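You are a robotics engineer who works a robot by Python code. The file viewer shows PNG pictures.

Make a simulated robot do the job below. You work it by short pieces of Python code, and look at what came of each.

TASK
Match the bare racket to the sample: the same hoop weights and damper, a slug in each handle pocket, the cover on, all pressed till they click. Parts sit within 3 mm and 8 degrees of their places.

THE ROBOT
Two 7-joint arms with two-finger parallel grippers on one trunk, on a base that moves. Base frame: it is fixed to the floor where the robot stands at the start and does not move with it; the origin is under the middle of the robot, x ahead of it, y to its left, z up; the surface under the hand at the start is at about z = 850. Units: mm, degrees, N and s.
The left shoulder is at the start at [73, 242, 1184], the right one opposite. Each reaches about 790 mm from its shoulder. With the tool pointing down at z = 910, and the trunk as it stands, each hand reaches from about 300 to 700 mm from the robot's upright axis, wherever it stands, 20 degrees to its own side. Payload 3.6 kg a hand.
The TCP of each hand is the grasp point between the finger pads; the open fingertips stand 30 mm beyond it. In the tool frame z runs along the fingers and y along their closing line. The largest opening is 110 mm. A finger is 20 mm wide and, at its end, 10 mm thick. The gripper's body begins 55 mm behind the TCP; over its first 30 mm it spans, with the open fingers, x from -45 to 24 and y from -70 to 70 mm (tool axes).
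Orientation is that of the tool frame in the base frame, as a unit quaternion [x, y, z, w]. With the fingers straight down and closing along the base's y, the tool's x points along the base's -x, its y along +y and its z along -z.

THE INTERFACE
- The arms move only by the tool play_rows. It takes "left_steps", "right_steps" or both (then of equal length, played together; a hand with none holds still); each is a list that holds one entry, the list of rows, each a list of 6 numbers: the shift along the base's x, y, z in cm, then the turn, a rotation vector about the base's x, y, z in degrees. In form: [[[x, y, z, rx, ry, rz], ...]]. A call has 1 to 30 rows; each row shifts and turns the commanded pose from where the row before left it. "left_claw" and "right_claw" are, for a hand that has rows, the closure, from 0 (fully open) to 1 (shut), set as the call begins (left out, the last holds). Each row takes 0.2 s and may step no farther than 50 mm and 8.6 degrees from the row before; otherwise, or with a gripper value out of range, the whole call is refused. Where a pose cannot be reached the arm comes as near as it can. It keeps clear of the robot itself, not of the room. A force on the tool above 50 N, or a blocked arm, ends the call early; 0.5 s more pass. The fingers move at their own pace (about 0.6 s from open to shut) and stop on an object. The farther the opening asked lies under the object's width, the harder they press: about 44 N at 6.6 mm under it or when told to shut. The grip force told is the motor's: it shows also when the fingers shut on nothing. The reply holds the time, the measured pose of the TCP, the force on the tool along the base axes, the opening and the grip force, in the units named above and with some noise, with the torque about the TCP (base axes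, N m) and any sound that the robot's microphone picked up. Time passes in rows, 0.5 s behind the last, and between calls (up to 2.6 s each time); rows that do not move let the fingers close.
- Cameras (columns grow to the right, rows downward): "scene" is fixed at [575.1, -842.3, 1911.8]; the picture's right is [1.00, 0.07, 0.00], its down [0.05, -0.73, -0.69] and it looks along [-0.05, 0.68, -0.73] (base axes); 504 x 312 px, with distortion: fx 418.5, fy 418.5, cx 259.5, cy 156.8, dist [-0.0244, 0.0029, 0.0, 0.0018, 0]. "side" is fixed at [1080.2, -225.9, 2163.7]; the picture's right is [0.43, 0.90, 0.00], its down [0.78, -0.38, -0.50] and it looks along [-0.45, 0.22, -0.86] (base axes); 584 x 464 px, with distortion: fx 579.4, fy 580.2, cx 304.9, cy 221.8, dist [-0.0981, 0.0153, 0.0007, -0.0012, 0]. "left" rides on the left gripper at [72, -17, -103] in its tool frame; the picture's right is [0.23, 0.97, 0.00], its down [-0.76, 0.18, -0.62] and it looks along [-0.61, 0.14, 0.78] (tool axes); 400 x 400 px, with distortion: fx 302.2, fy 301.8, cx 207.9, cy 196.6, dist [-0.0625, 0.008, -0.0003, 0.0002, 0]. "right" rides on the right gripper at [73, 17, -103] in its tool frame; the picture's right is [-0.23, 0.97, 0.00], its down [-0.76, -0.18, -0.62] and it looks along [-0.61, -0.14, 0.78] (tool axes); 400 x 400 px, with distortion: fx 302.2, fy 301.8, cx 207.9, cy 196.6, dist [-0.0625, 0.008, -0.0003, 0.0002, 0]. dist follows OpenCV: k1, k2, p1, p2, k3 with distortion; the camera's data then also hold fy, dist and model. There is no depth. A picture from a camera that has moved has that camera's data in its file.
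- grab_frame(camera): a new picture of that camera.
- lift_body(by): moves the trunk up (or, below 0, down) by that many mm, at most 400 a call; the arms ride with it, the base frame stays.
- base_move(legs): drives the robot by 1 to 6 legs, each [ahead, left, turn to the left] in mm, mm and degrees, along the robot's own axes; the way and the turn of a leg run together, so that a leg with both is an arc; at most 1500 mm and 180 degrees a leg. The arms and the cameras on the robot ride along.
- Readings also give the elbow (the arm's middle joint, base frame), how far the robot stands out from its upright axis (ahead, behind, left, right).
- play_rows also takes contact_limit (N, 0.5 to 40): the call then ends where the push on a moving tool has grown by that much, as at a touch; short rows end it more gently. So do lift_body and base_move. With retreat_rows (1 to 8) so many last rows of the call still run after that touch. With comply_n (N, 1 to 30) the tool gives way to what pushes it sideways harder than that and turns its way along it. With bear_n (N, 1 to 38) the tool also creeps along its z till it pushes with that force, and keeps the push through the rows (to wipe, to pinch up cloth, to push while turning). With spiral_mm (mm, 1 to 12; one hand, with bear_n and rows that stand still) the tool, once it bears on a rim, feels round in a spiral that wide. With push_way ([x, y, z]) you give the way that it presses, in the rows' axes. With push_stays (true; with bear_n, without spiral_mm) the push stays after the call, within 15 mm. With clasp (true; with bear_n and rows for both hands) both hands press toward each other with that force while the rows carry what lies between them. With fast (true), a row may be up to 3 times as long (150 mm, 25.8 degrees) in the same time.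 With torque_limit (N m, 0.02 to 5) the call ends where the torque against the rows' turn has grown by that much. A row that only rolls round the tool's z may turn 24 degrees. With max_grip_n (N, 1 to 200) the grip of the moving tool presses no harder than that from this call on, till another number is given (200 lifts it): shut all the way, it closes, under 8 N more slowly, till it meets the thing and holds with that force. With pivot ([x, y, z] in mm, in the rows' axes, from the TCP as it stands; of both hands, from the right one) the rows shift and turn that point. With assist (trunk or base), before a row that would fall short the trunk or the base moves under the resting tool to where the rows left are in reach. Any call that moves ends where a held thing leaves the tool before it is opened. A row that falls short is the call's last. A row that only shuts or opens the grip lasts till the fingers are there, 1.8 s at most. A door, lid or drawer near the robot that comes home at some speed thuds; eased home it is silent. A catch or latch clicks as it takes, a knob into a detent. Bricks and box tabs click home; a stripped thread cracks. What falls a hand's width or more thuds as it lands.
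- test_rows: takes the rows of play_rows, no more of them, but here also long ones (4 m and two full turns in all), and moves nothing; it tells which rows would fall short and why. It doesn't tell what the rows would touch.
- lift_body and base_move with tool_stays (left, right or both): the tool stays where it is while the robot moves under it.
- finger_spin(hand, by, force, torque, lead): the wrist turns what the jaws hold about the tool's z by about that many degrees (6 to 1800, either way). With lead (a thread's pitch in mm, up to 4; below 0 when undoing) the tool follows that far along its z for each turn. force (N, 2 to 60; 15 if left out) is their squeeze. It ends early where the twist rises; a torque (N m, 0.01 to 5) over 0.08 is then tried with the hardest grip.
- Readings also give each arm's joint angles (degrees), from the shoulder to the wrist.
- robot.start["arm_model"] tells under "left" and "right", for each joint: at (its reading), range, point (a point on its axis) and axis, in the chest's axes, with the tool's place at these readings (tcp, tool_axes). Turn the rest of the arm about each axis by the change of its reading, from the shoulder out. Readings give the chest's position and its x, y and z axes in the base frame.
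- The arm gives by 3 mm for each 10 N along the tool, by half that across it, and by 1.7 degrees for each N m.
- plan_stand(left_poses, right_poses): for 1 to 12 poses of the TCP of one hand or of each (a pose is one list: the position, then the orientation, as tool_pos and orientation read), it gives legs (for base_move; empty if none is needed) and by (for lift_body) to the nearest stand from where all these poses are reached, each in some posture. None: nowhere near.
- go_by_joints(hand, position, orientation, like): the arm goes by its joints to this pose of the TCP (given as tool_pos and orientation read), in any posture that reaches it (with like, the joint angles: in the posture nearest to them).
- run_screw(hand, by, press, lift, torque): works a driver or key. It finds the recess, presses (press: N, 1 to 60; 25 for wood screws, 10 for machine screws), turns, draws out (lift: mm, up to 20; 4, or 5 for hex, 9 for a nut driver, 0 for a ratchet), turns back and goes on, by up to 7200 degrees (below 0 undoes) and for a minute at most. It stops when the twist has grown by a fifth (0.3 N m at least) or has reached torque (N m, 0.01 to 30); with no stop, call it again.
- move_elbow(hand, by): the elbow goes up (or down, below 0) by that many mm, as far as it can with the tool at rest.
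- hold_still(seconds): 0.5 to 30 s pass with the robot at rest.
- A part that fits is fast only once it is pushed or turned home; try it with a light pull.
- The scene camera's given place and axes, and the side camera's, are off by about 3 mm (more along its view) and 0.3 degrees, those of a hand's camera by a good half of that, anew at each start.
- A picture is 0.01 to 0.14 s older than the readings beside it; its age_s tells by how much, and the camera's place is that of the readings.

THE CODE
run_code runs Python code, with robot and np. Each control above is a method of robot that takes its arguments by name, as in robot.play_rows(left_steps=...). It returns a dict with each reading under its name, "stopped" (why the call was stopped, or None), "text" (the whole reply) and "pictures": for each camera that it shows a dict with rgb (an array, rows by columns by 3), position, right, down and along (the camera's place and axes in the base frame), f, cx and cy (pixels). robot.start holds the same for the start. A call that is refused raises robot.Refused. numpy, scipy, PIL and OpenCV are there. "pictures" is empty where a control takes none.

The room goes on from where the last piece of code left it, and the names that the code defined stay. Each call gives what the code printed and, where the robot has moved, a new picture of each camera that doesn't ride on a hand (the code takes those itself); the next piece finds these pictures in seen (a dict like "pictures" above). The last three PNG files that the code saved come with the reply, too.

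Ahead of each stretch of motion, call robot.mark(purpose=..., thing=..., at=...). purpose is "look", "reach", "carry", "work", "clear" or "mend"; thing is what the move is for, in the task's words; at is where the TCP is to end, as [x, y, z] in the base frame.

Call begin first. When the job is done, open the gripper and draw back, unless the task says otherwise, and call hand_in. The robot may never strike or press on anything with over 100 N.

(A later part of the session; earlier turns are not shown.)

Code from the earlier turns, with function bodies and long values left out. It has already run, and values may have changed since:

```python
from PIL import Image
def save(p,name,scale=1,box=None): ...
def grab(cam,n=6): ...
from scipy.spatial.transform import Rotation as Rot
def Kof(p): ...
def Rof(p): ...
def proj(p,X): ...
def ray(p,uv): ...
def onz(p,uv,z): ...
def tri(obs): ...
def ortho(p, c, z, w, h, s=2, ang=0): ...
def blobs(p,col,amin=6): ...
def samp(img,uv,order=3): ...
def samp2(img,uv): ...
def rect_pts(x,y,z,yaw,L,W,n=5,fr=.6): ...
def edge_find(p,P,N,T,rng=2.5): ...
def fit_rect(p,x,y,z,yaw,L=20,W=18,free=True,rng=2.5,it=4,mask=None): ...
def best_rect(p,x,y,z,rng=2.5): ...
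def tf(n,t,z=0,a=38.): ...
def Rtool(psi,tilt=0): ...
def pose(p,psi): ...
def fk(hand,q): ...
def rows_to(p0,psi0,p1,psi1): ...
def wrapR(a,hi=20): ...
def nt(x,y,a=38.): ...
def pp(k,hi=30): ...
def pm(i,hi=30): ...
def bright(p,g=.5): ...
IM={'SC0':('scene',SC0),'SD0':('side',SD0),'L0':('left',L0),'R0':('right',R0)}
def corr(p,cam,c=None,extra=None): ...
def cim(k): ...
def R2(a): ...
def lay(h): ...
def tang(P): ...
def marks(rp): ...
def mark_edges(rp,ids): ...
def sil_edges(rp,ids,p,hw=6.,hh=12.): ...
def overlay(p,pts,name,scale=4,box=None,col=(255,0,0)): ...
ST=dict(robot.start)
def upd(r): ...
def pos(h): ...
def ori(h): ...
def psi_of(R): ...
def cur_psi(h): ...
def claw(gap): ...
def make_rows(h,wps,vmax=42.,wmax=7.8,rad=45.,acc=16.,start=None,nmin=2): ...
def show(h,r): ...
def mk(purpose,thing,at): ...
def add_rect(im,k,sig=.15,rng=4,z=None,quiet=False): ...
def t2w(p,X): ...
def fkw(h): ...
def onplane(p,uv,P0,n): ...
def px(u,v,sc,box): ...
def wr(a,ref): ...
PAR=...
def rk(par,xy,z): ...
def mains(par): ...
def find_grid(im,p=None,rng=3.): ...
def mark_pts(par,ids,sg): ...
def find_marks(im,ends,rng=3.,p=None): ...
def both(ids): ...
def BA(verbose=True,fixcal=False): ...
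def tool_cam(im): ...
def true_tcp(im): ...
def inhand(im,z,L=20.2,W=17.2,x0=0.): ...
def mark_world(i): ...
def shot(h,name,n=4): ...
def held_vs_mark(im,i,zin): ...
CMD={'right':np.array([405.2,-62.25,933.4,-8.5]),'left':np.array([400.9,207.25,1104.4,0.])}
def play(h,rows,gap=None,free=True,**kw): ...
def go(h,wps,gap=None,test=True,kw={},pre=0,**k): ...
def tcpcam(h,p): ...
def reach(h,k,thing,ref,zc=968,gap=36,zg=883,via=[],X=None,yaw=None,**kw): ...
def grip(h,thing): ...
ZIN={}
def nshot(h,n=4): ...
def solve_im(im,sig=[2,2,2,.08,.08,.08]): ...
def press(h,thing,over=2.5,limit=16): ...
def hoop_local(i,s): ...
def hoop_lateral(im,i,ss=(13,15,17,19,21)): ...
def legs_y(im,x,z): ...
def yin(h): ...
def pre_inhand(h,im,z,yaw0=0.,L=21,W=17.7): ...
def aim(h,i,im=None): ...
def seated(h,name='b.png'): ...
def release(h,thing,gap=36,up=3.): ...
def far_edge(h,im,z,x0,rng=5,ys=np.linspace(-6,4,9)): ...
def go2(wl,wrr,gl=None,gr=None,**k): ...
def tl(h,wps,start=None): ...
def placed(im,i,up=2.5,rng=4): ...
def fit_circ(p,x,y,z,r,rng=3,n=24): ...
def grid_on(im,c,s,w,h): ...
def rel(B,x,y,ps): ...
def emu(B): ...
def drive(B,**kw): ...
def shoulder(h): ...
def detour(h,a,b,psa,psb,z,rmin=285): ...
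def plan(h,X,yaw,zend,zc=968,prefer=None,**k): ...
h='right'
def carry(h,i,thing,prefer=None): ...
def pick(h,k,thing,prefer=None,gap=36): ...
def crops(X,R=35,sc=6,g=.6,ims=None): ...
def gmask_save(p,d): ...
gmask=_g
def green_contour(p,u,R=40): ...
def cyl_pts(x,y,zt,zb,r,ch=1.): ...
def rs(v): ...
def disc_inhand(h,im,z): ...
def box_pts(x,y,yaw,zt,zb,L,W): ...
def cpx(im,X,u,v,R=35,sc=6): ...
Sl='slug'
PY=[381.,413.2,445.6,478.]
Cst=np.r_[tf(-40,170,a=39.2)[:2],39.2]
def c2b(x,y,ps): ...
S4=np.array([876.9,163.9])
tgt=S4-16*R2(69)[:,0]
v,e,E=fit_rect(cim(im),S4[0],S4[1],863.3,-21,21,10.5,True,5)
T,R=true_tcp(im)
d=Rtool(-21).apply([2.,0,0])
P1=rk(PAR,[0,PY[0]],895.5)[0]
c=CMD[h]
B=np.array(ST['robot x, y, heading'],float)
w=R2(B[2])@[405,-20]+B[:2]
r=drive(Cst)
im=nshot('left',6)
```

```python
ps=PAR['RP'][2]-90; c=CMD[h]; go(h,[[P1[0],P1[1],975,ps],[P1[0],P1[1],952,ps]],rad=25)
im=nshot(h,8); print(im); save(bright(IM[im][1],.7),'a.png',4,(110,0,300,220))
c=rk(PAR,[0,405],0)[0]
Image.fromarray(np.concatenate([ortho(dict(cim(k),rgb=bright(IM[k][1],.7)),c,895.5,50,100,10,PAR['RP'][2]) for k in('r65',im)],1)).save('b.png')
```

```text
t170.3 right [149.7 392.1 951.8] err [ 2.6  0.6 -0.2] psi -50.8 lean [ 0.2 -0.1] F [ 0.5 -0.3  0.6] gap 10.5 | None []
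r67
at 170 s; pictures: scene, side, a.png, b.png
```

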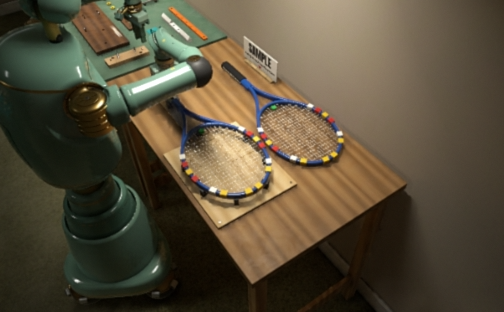

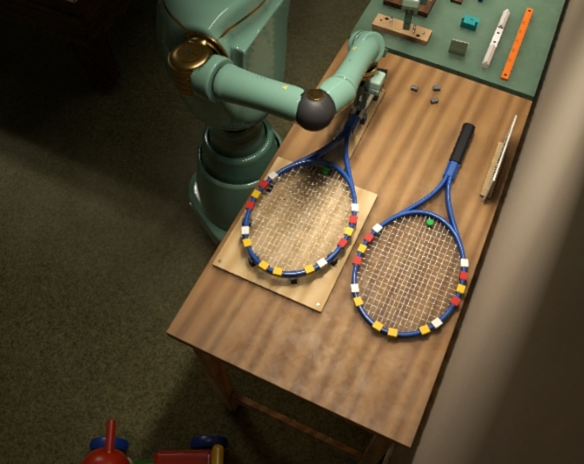

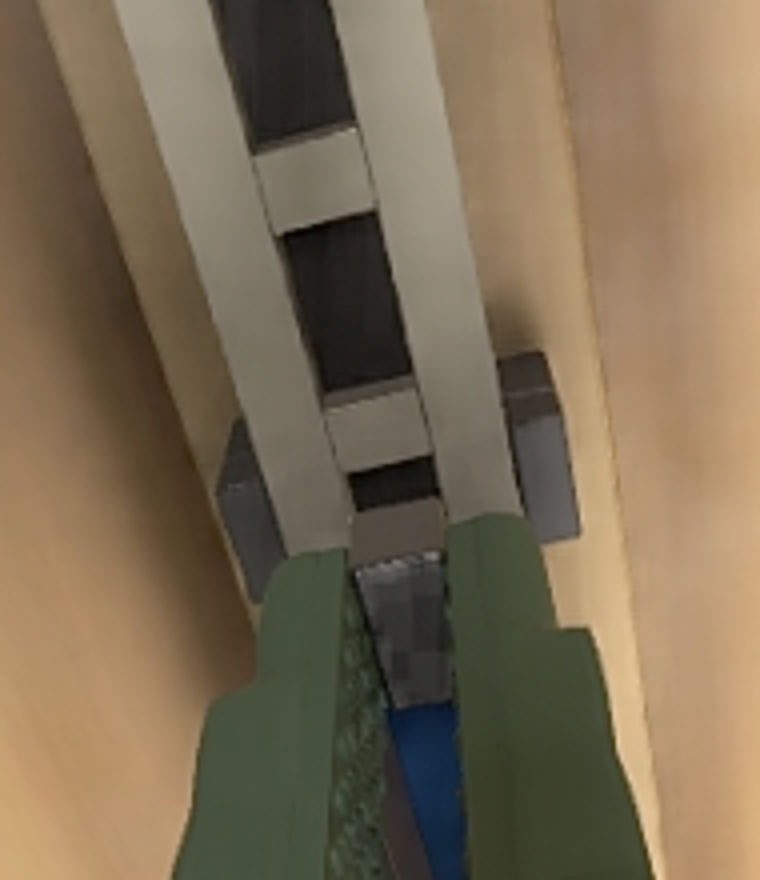

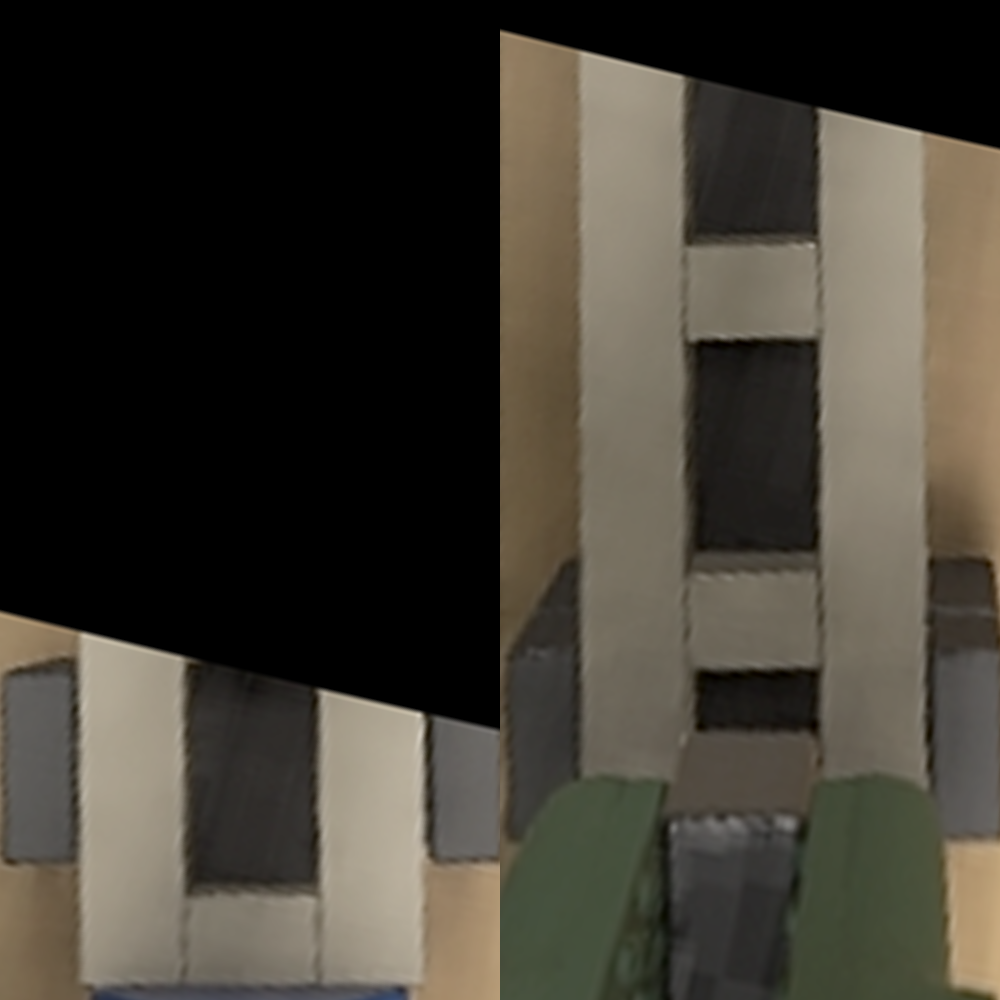

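```python
# pocket centres from the fixed cameras at several heights
for k in('SD1','SD4','SC2'):
    o=[]
    for y in PY[1:]:
        X=rk(PAR,[0,y-3],899)[0]; v,e,E=fit_rect(cim(k),X[0],X[1],899,PAR['RP'][2]+90,22.8,12.9,True,1.6); o.append((v[:2]-PAR['RP'][:2])@R2(PAR['RP'][2]))
    print(k,np.array(o).ravel())
def edge_rk(im,pts,nrm,z,rng=3):
    p=cim(im); P=rk(PAR,np.array(pts,float),z); N=np.tile(np.r_[R2(PAR['RP'][2])@nrm,0],(len(P),1)); T=np.c_[-N[:,1],N[:,0],N[:,2]]
    E,n,st=edge_find(p,P,N,T,rng); Q=(onz(p,E,z)[:,:2]-PAR['RP'][:2])@R2(PAR['RP'][2]); return Q
for z in(898.,899.,900.):
    a=np.median(edge_rk('r67',[[x,421.7] for x in(-3,-1,1,3)],[0,1.],z)[:,1]); b=np.median(edge_rk('r67',[[x,389.4] for x in(-3,-1,1,3)],[0,1.],z)[:,1])
    ys=np.linspace(385,435,8); l=edge_rk('r67',[[-16.2,y] for y in ys],[1.,0],z); r_=edge_rk('r67',[[17.2,y] for y in ys],[1.,0],z)
    print(z,'near edges',a,b,'pitch',a-b,'axis',np.polyfit(ys-378,(l[:,0]+r_[:,0])/2,1)*[57.3,1],'width',np.median(r_[:,0]-l[:,0]))
t=tool_cam('r64'); z=ZIN[h]; print(z,'near top',onz(t,np.array([px(352,262,6,(140,100)),px(486,232,6,(140,100))]),z),'far top',onz(t,np.array([px(405,468,6,(140,100)),px(497,452,6,(140,100))]),z))
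print('near bottom',onz(t,np.array([px(346,174,6,(140,100)),px(483,147,6,(140,100))]),z+14.2))
print(np.abs(IM['r64'][1]['rgb'][120:180,195:225].astype(int)-IM['r67'][1]['rgb'][120:180,195:225]).mean())
save(np.concatenate([bright(IM[k][1],.6)[110:190,180:240] for k in('r64','r65','r67')],1),'a.png',9)
```

```text
SD1 [  1.3  410.89   1.46 443.12   1.33 475.19]
SD4 [  0.37 410.35   0.29 442.15   0.12 474.69]
SC2 [ -0.64 409.45  -0.61 441.23  -0.71 473.95]
898.0 near edges 421.688623476447 389.082507526649 pitch 32.60611594979798 axis [-0.32  0.69] width 33.811007696961966
899.0 near edges 421.9113625890625 389.5057102438771 pitch 32.40565234518539 axis [-0.3   0.76] width 33.59896642635716
900.0 near edges 422.1344612124435 389.93056175260017 pitch 32.20389945984334 axis [-0.31  0.87] width 33.374323407805306
25.235285367198458 near top [[ 8.45 -4.97 25.24]
 [ 8.62  5.99 25.24]] far top [[-12.04  -5.45  25.24]
 [-12.21   2.64  25.24]]
near bottom [[ 9.45 -5.63 39.44]
 [ 9.22  6.33 39.44]]
31.935
at 170 s; pictures: a.png
```

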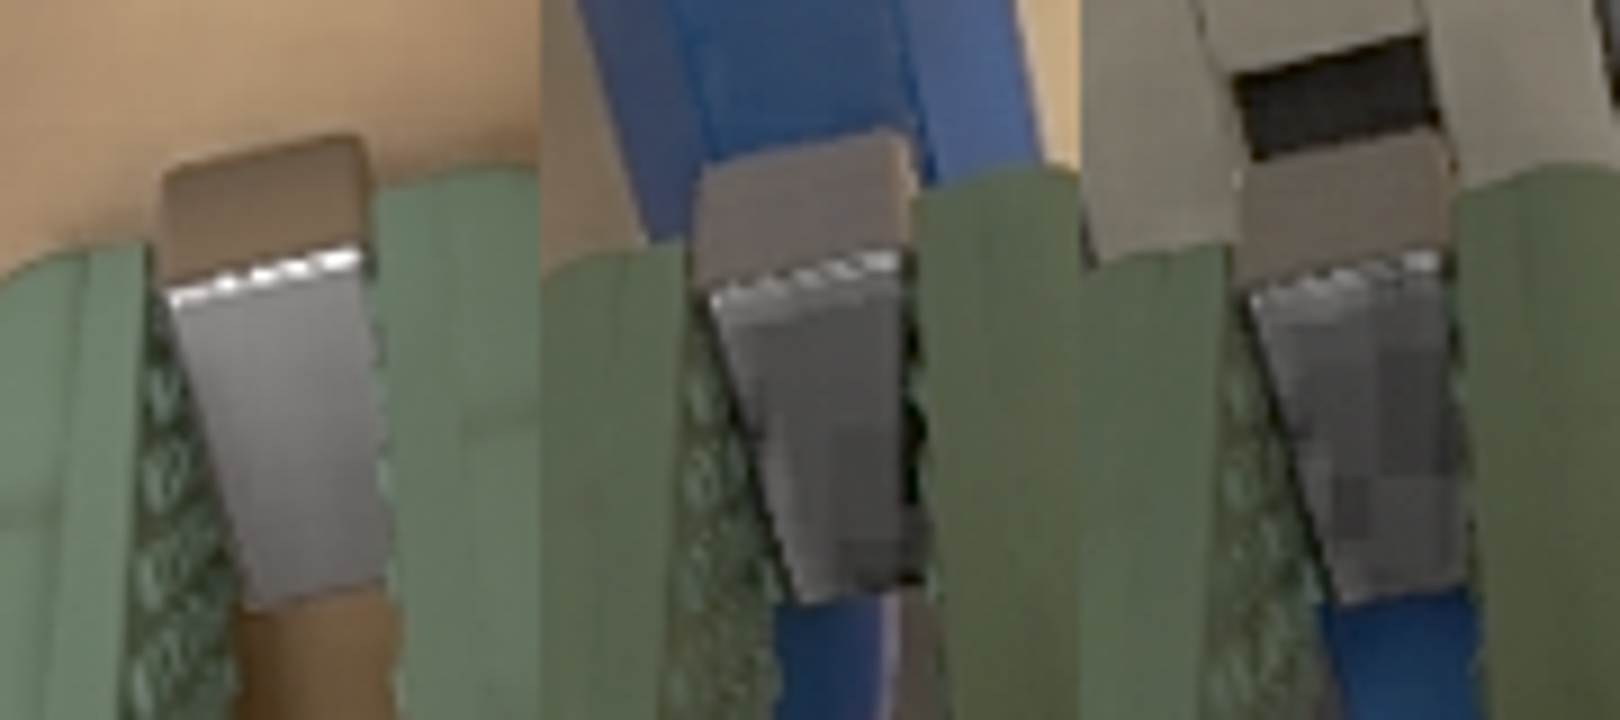

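```python
ZF=899.4; PY=[378.3,410.5,442.7,474.9]
T,R=true_tcp('r67'); Wc=T+R@[-1.5,.45,39.4]; tg=rk(PAR,[.8,378.3],ZF)[0]; d=tg-Wc; dps=PAR['RP'][2]+.3-90-psi_of(Rot.from_matrix(R)); print(d,dps)
def insert(h,d,dps,thing,depth=6.2,over=2.,limit=16):
    mk('work',thing,CMD[h][:3]+d-[0,0,depth]); a=(d[2]+3)/3; n=4; b=-(3+depth+over)/n
    rows=[[d[0]/20,d[1]/20,a/10,0,0,dps/2]]*2+[[0,0,a/10,0,0,0]]+[[0,0,b/10,0,0,0]]*n
    r=play(h,rows,contact_limit=limit,free=False); return 'snap' in r['text'] or 'click' in r['text']
ok=insert(h,d,dps,Sl)
im=nshot(h,6); print(im); save(bright(IM[im][1],.7),'a.png',4,(110,0,300,220))
```

```text
[ -1.08  -0.75 -12.71] 0.06964302337198802
t171.9 right [145.6 390.  936.8] err [-0.9 -0.9  5.8] psi -50.7 lean [ 0.3 -0.1] F [ 0.8  0.9 14.3] gap 10.5 | None []
r68
at 172 s; pictures: scene, side, a.png
```

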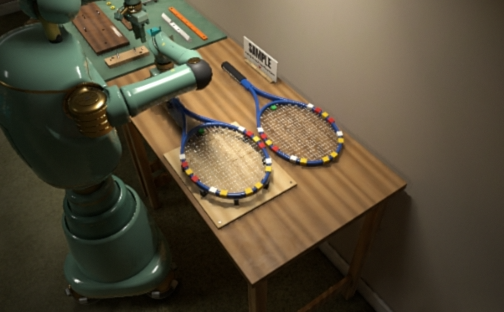

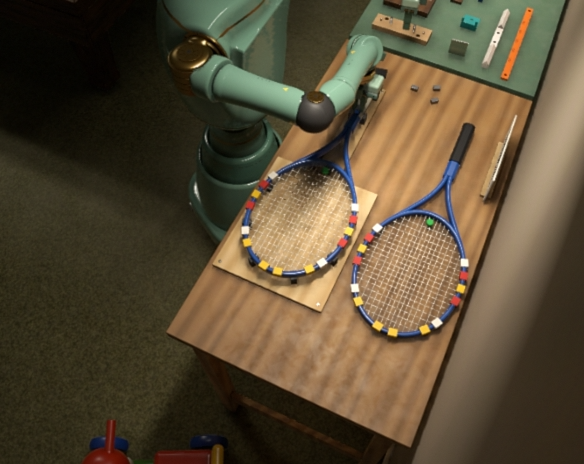

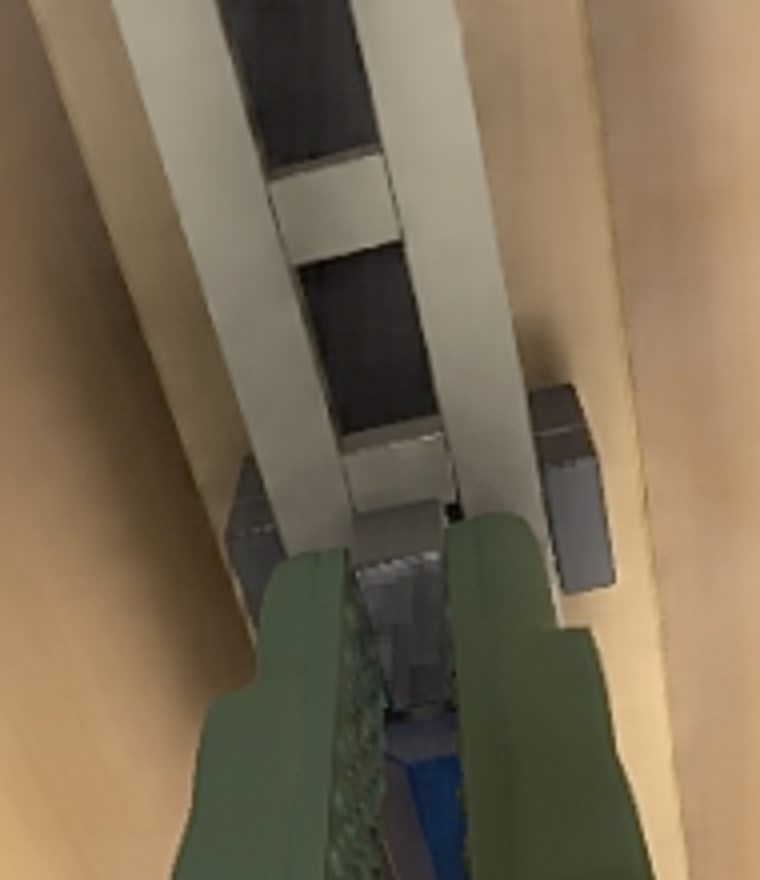

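```python
def handle_meas(im,near_ys,z=ZF,ys=np.linspace(395,432,8),rng=4,sg=1):
    x0=0.
    for it in range(2):
        l=edge_rk(im,[[x0-16.75,y] for y in ys],[1.,0],z,6 if it==0 else 2); r_=edge_rk(im,[[x0+16.75,y] for y in ys],[1.,0],z,6 if it==0 else 2); m=(l[:,0]+r_[:,0])/2; x0=np.median(m)
    ax=np.polyfit(ys,m,1); e=[np.median(edge_rk(im,[[x0+x,y] for x in(-3,-1,1,3)],[0,1.],z,rng)[:,1]) for y in near_ys]
    print('axis x %.2f slope %.2f width %.2f'%(x0,ax[0]*57.3,np.median(r_[:,0]-l[:,0])),'edges',np.array(e)); return ax,e
ax,e=handle_meas('r68',[421.9],rng=5)
T,R=true_tcp('r68'); Wc=T+R@[-1.5,.45,39.4]; print('slug',(Wc[:2]-PAR['RP'][:2])@R2(PAR['RP'][2]),Wc[2],'pocket',np.polyval(ax,378),e[0]-32.2-11.4)
c=rk(PAR,[0,395],0)[0]
Image.fromarray(np.concatenate([ortho(dict(cim(k),rgb=bright(IM[k][1],.6)),c,ZF,44,70,14,PAR['RP'][2]) for k in('r67','r68')],1)).save('a.png')
print(ST['right_torque'],IM['r67'][1]['tcp'],IM['r68'][1]['tcp'],CMD[h])
```

```text
axis x 0.02 slope -0.22 width 33.57 edges [421.73]
slug [ -1.43 378.79] 897.6099415440056 pocket 0.1658686840553114 378.1277840770294
[-0.02, -0.01, 0.0] [149.15 391.48 951.51] [146.05 389.59 937.01] [146.51 390.9  931.05 -50.78]
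at 172 s; pictures: a.png
```

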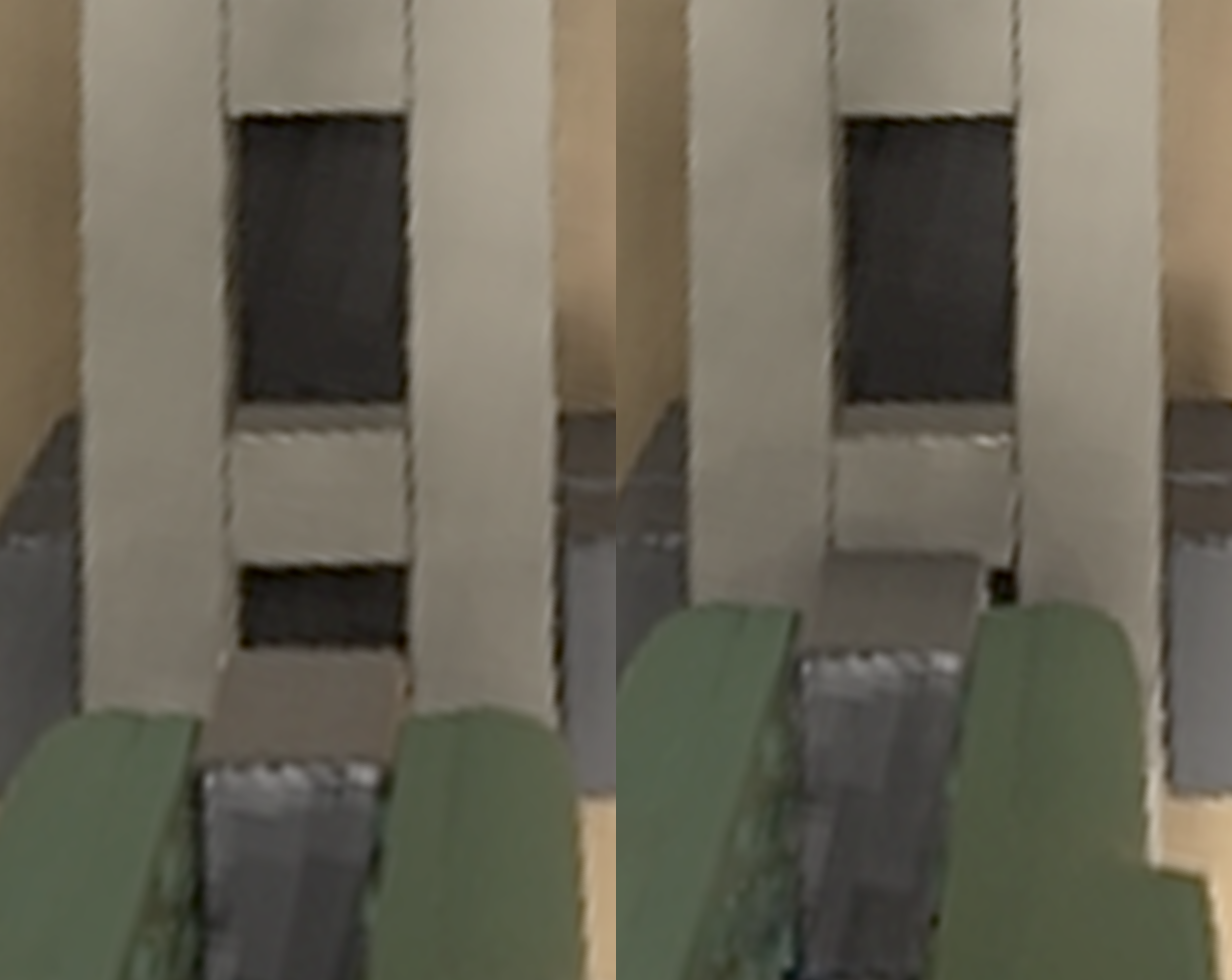

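```python
d=R2(PAR['RP'][2])@[1.8,-1.8]; mk('mend',Sl,[*(CMD[h][:2]+d),931])
rows=[[0,0,.55,0,0,0],[d[0]/10,d[1]/10,.05,0,0,0],[0.]*6]+[[0,0,-.2,0,0,0]]*4
r=play(h,rows,contact_limit=18,free=False)
im=nshot(h,6); print(im); save(bright(IM[im][1],.7),'a.png',4,(110,0,300,220))
```

```text
t173.7 right [148.5 388.4 928.9] err [-0.5 -2.2 -0.1] psi -50.7 lean [ 0.2 -0.1] F [0.3 0.1 3.3] gap 10.5 | None []
r69
at 174 s; pictures: scene, side, a.png
```

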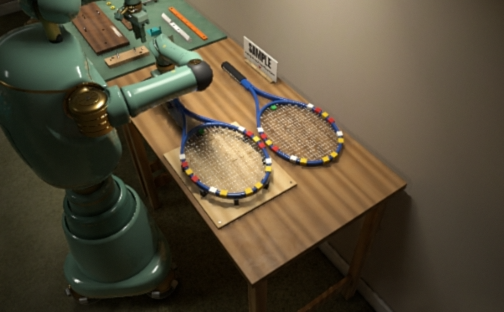

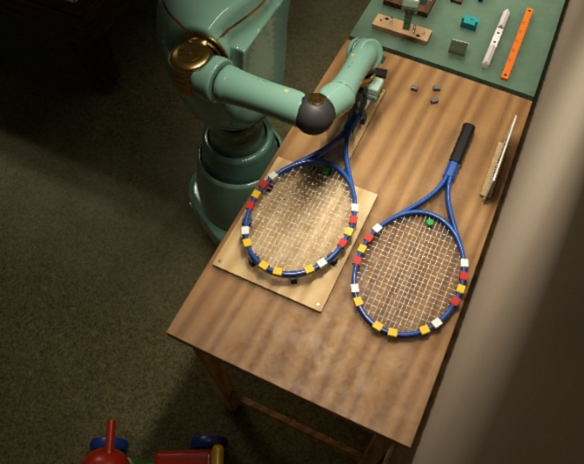

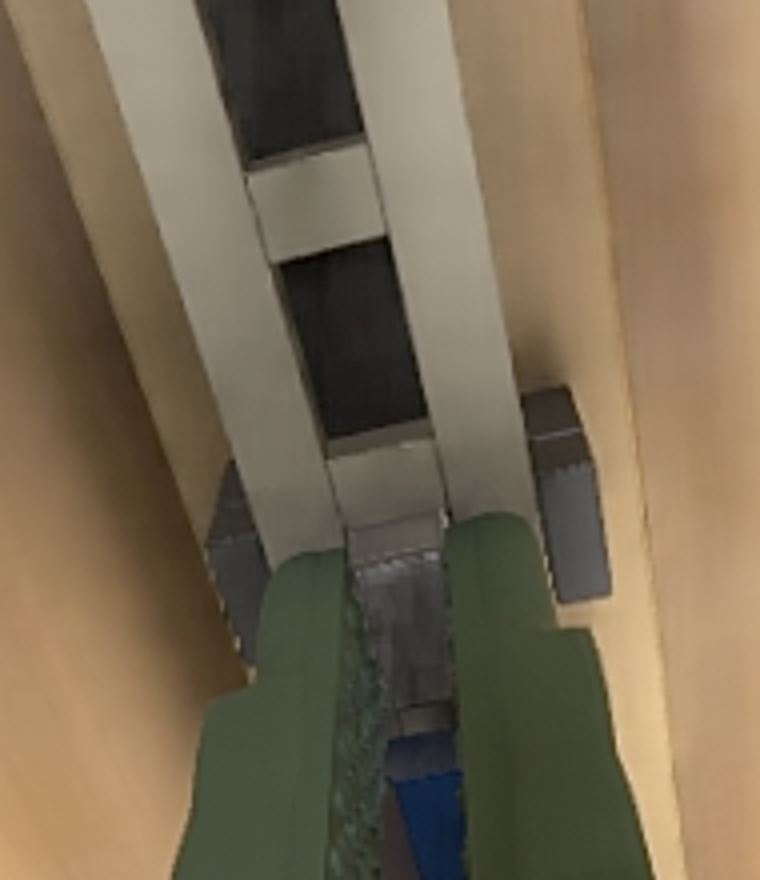

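```python
mk('work',Sl,CMD[h][:3]-[0,0,3]); r=play(h,[[0,0,-.11,0,0,0]]*3,contact_limit=18,free=False)
im=nshot(h,6); print(im); save(np.concatenate([bright(IM[k][1],.6)[90:200,160:260] for k in('r69',im)],1),'a.png',7)
```

```text
t174.6 right [148.5 388.5 928.9] err [-0.5 -2.1  3.2] psi -50.7 lean [ 0.2 -0.2] F [ 0.2 -1.5 12.6] gap 10.5 | None []
r70
at 175 s; pictures: scene, side, a.png
```

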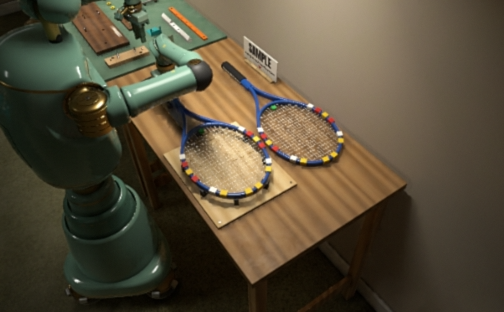

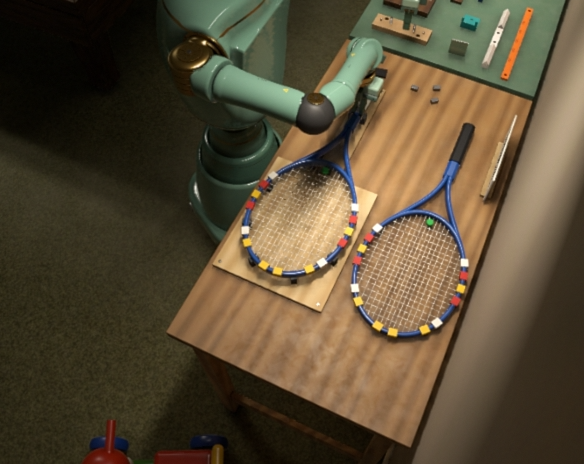

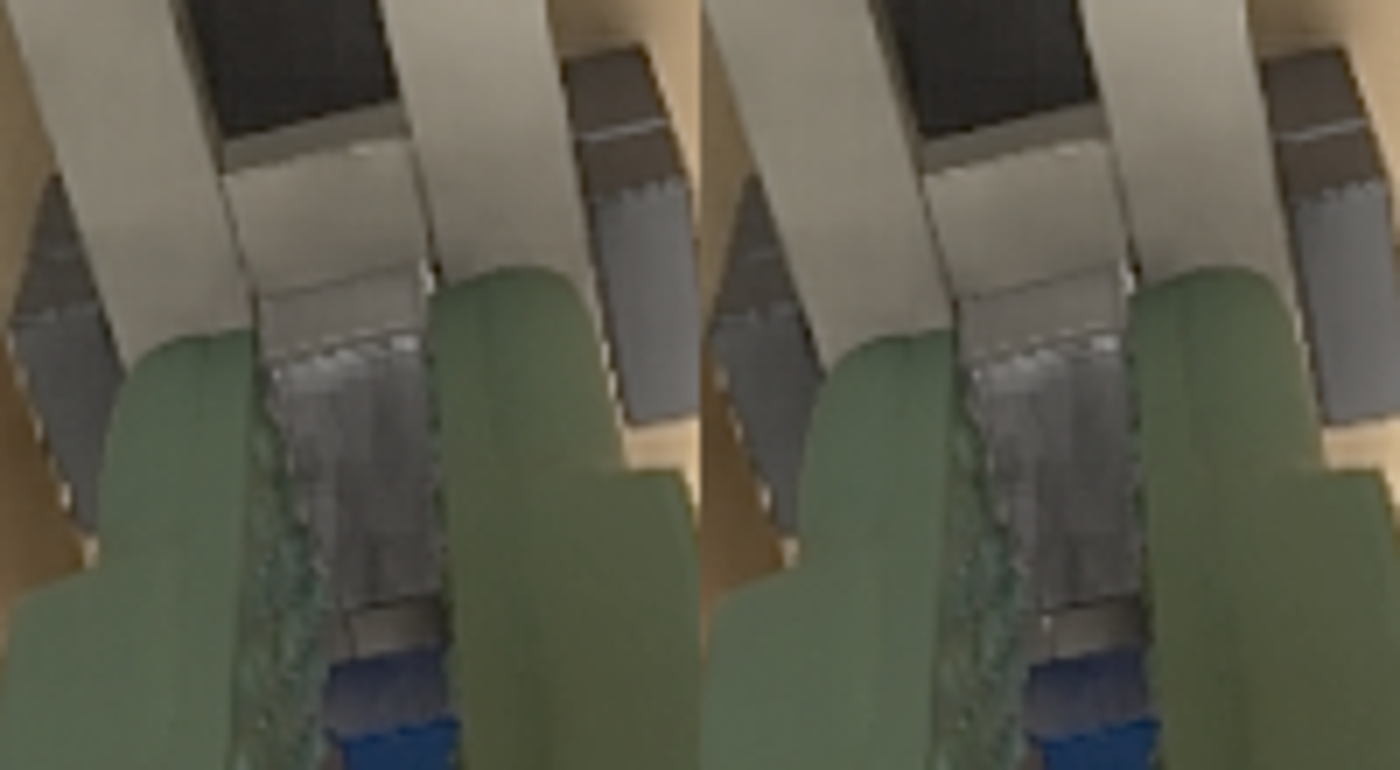

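```python
for k in('r67','r68','r69','r70'):
    ax,e=handle_meas(k,[421.9],rng=5); T,R=true_tcp(k); 
    ys=np.linspace(395,432,8); x0=np.polyval(ax,410); w=np.median(edge_rk(k,[[x0+16.75,y] for y in ys],[1.,0],ZF,2)[:,0]-edge_rk(k,[[x0-16.75,y] for y in ys],[1.,0],ZF,2)[:,0])
    cz=cim(k)['position'][2]; zf=cz-(cz-ZF)*33.52/w; print(k,'face below TCP by scale',T[2]-zf,'by reading',T[2]-ZF)
p=cim('r70'); ey=np.r_[R2(PAR['RP'][2])[:,1],0]
top=onz(p,np.array([px(226,177,7,(160,90)),px(408,139,7,(160,90))]),ZF); print((top[:,:2]-PAR['RP'][:2])@R2(PAR['RP'][2]))
print('wall foot',[onplane(p,px(u,v,7,(160,90)),top.mean(0),ey)[2] for u,v in[(224,143),(392,104)]])
print('slug near top edge',[ (lambda Q:Q[2])(onplane(p,px(u,v,7,(160,90)),top.mean(0)-ey*(9.4+.8),ey)) for u,v in[(275,372),(418,340)]])
save(np.concatenate([bright(IM[k][1],.6)[90:180,:] for k in('R0','r63','r1','r64')],0),'a.png',4)
```

```text
axis x 0.64 slope -0.30 width 33.50 edges [421.94]
r67 face below TCP by scale 52.199357727409165 by reading 52.11484856492211
axis x 0.02 slope -0.22 width 33.57 edges [421.73]
r68 face below TCP by scale 37.4038592793172 by reading 37.614482732634656
axis x 0.54 slope -0.14 width 33.36 edges [421.86]
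r69 face below TCP by scale 30.706599719487144 by reading 30.078898315277456
axis x 0.54 slope -0.08 width 33.41 edges [421.84]
r70 face below TCP by scale 30.54815575151224 by reading 30.075691599471497
[[ -5.42 398.87]
 [  6.97 398.7 ]]
wall foot [np.float64(893.1299693689908), np.float64(892.9102106016596)]
slug near top edge [np.float64(908.4610767328986), np.float64(908.1752711147054)]
at 175 s; pictures: a.png
```

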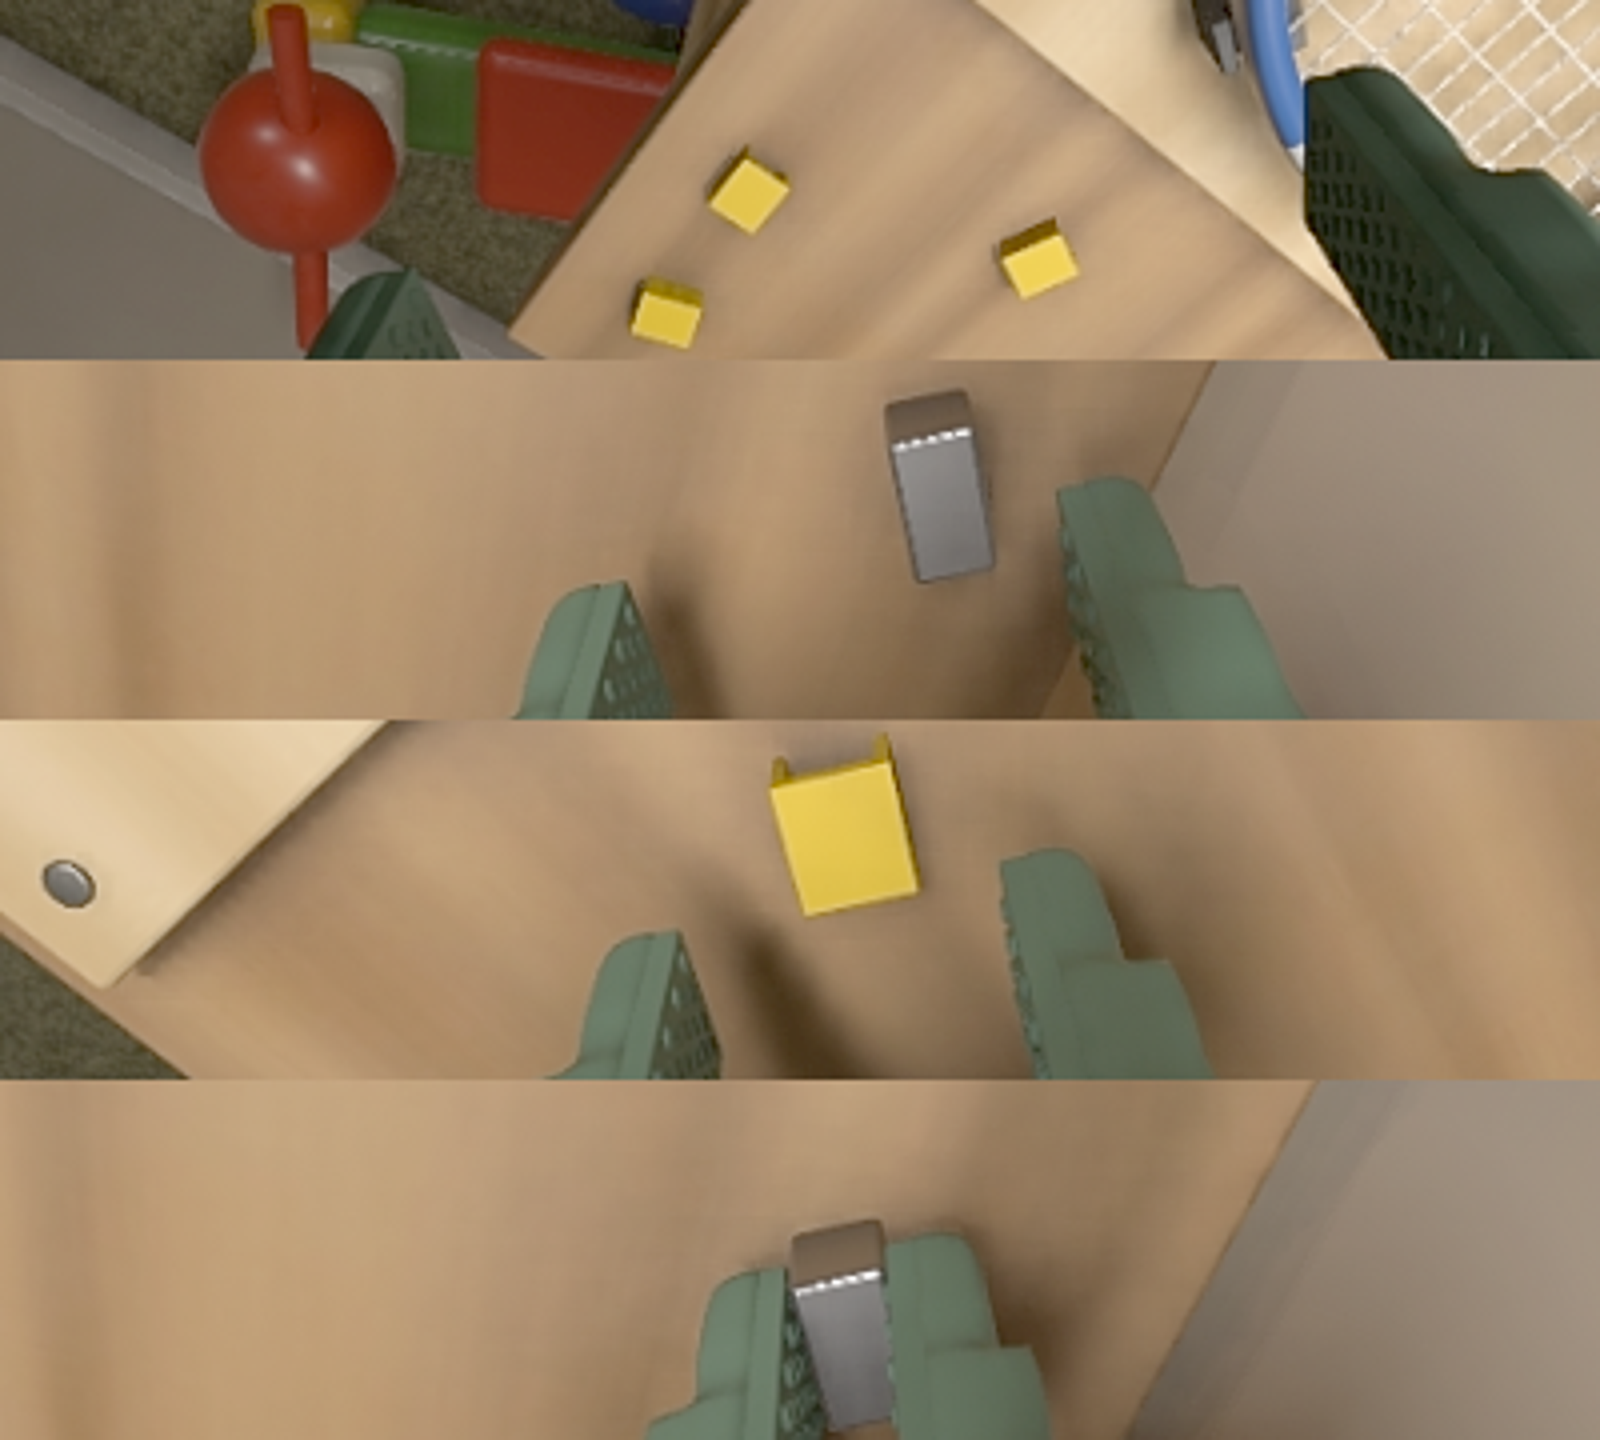

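```python
t=tool_cam('r70')
for z in(26,28,30,32):
    o=[]
    for g,a,b in[(110,(412,268),(1305,82)),(51.9,(627,222),(1058,132)),(38.3,(680,211),(1001,141)),(10.5,(783,188),(887,165))]:
        Q=onz(t,np.array([px(*a,4,(0,90)),px(*b,4,(0,90))]),z); o.append((Q[1,1]-Q[0,1]-g,Q[:,0].mean()))
    print(z,np.array(o).T)
```

```text
26 [[-1.13  0.39  0.67  2.13]
 [11.69 11.65 11.8  11.85]]
28 [[ 0.54  1.19  1.27  2.33]
 [10.71 10.67 10.82 10.88]]
30 [[2.22 2.   1.87 2.52]
 [9.73 9.69 9.84 9.9 ]]
32 [[3.9  2.8  2.47 2.72]
 [8.75 8.71 8.86 8.92]]
at 175 s; pictures: none, as the robot has not moved
```

```python
mk('mend',Sl,CMD[h][:3]+[0,0,7]); r=play(h,[[0,0,.38,0,0,0],[0,0,.32,0,0,0]],gap=17,free=False)
ia=nshot(h,6); r=play(h,[[0.]*6],gap=0,free=False); ib=nshot(h,6)
mk('work',Sl,CMD[h][:3]-[0,0,3]); r=play(h,[[0,0,-.15,0,0,0]]*4,contact_limit=22,free=False)
im=nshot(h,6); print(im); save(np.concatenate([bright(IM[k][1],.6)[90:200,160:260] for k in(ia,ib,im)],1),'a.png',5)
```

```text
t175.8 right [149.5 389.  933.9] err [ 0.5 -1.6  1.2] psi -50.7 lean [ 0.2 -0.2] F [1.4 0.2 0. ] gap 16.8 | None []
t176.4 right [148.9 390.1 933.1] err [-0.1 -0.5  0.4] psi -50.7 lean [ 0.2 -0.2] F [ 0.4 -0.7  0.6] gap 10.6 | None []
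t177.5 right [148.6 390.1 932.9] err [-0.4 -0.5  6.2] psi -50.8 lean [ 0.  -0.5] F [ 2.9 -2.2 17.6] gap 10.6 | None []
r73
at 178 s; pictures: scene, side, a.png
```

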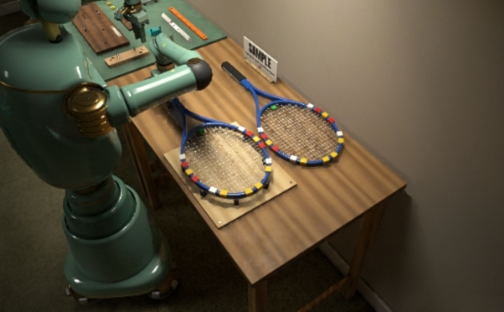

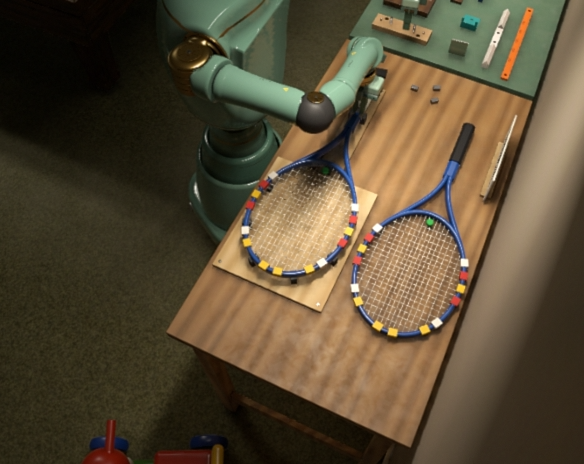

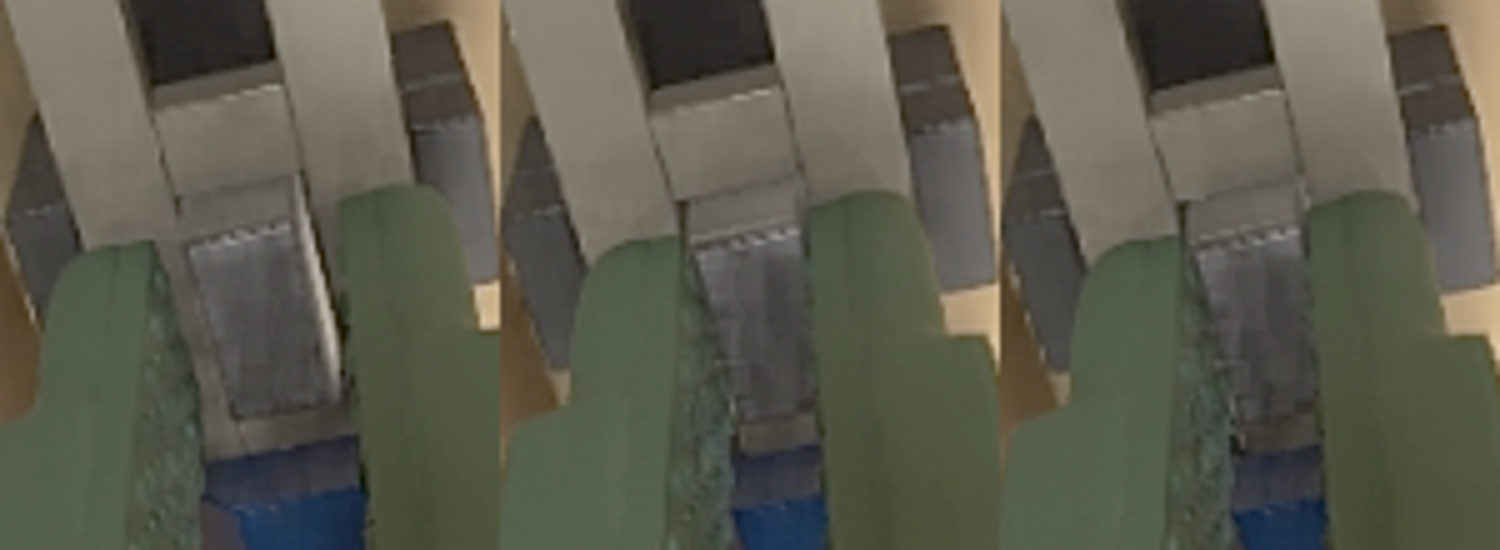

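```python
r=play(h,[[0,0,-.15,0,0,0]]*3+[[0.]*6]*2,free=False)
im=nshot(h,6); print(im); save(np.concatenate([bright(IM[k][1],.6)[90:200,160:260] for k in('r73',im)],1),'a.png',5)
```

```text
t178.6 right [148.7 389.9 933.5] err [-0.3 -0.7 11.3] psi -50.9 lean [ 0.3 -0.4] F [ 2.5 -0.8 24.9] gap 10.6 | None []
r74
at 179 s; pictures: scene, side, a.png
```

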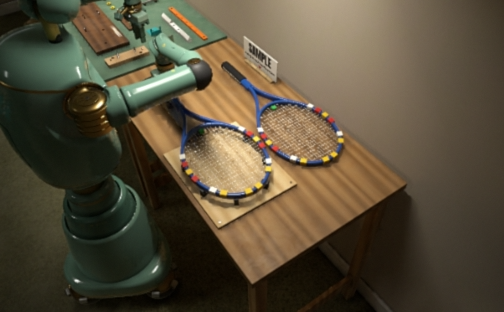

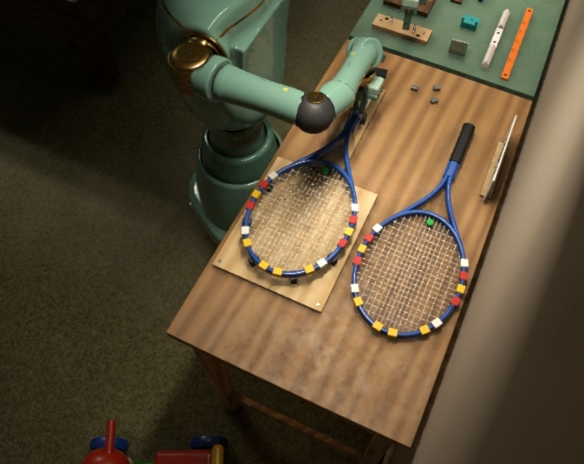

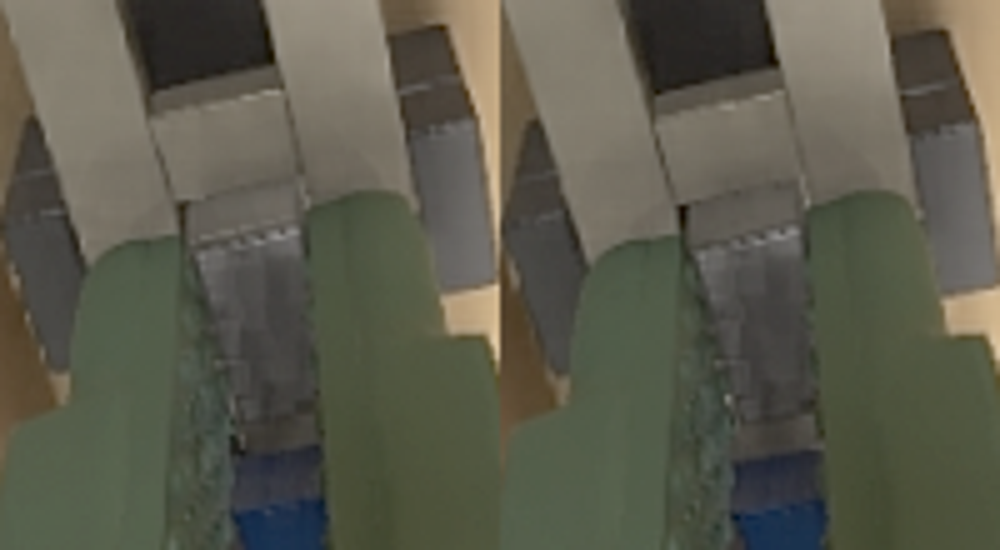

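```python
mk('clear',Sl,CMD[h][:3]+[0,0,10]); r=play(h,[[0,0,.5,0,0,0]]*2,free=False); r=play(h,[[0.]*6],gap=22,free=False)
SL={}
for nm,(x,y,a) in dict(S1=(111,610,40),S2=(140,672,62),S3=(181,637,75)).items():
    o=[]
    for k in('l66','SD4','l19','l24'):
        p=cim(k); u=proj(p,np.array([x,y,863.3]))
        if not((u>10).all() and (u<390).all() or k=='SD4') or (k!='SD4' and gmask(p,3)[int(u[1]),int(u[0])]): continue
        v,e,E=fit_rect(p,x,y-2,863.3,a,21,10.6,True,2.5 if k!='SD4' else 1.6); print(nm,k,v,round(e,2)); o.append(v)
    SL[nm]=o[0]
p=cim('l66'); overlay(p,[proj(p,rect_pts(v[0],v[1],863.3,v[2],v[3],v[4],3,.9)[0]) for v in SL.values()],'a.png',8,(5,80,105,185))
```

```text
t179.3 right [148.6 389.9 933.7] err [-0.4 -0.7  1.5] psi -50.8 lean [ 0.2 -0.1] F [0.6 1.5 2.5] gap 10.6 | None []
t179.8 right [148.  388.9 931.1] err [-1.  -1.7 -1.1] psi -50.8 lean [ 0.2 -0.2] F [0.  1.3 0.7] gap 21.7 | None []
S1 l66 [110.51 610.08  41.34  20.71  10.44] 0.14
S1 SD4 [110.94 609.28  37.56  20.09  14.19] 0.26
S1 l24 [110.1  610.31  41.25  22.02  10.42] 0.14
S2 l66 [139.72 672.28  62.82  21.92  11.77] 0.29
S2 SD4 [139.61 671.46  63.76  24.57  15.87] 0.15
S2 l19 [140.85 673.59  63.75  24.52  11.35] 0.56
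S3 l66 [180.94 637.45  80.19  22.84  12.32] 0.51
S3 SD4 [181.04 635.92  79.01  28.48  12.82] 0.29
at 180 s; pictures: scene, side, a.png
```

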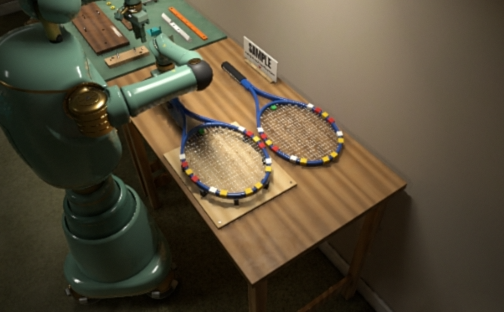

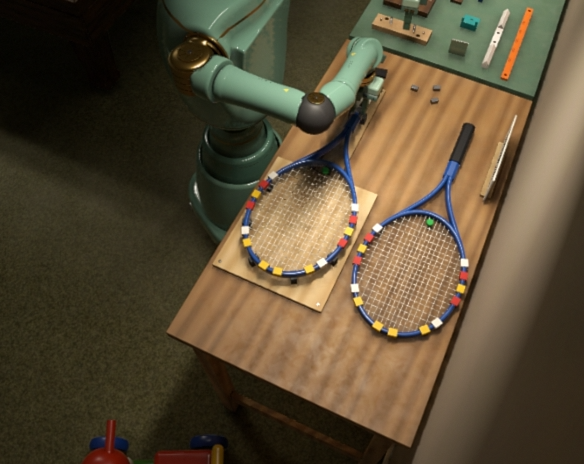

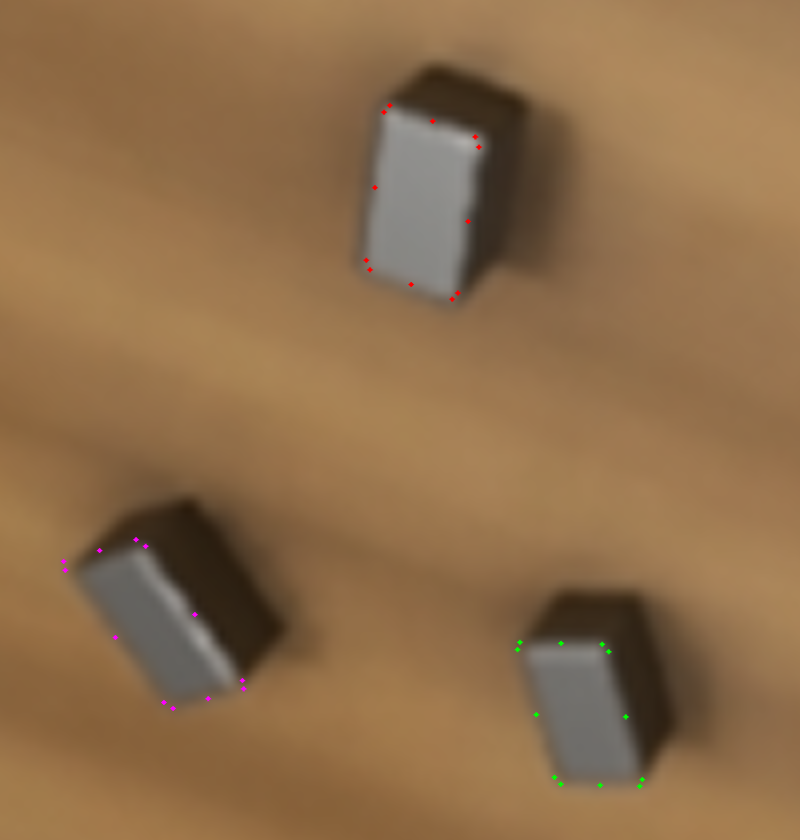

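```python
SL=dict(S1=(110.5,610.,41.3),S2=(139.7,672.,63.),S3=(180.8,637.3,78.))
B=np.array(ST['robot x, y, heading'],float); w=R2(B[2])@[330,-280]+B[:2]; c=CMD['right']; x,y,a=SL['S1']
mk('reach',Sl,[x,y,889])
r=go2([[x,y,960,a],[x,y,889,a]],[[c[0],c[1],985,c[3]],[*(R2(B[2])@[390,-120]+B[:2]),1005,-45],[w[0],w[1],1020,-35]],gl=28,rad=50)
h='left'; im=nshot(h,6); print(im); save(bright(IM[im][1],.7),'c.png',4,(130,90,290,220))
z=CMD[h][2]-863.3; t=tool_cam(im); v,e,E=fit_rect(t,0,yin(h),z,0,21,10.6,True,5); print(v,e,yin(h))
```

```text
left [114.1 610.  891.3] err [3.6 0.  2.3] psi 41.3 [0.1, 0.7, -0.9] [-178.5, 624.3, 1063.9]
right [ 292.5  102.  1018. ] err [-0.56 -0.06 -2.  ] psi -35.0 [0.5, -0.2, 0.0] [346.1, -185.6, 1214.8]
182.4 None
l75
[ 1.91  2.83  0.35 21.27 13.36] 0.4197259127408117 1.078589537677754
at 182 s; pictures: scene, side, c.png
```

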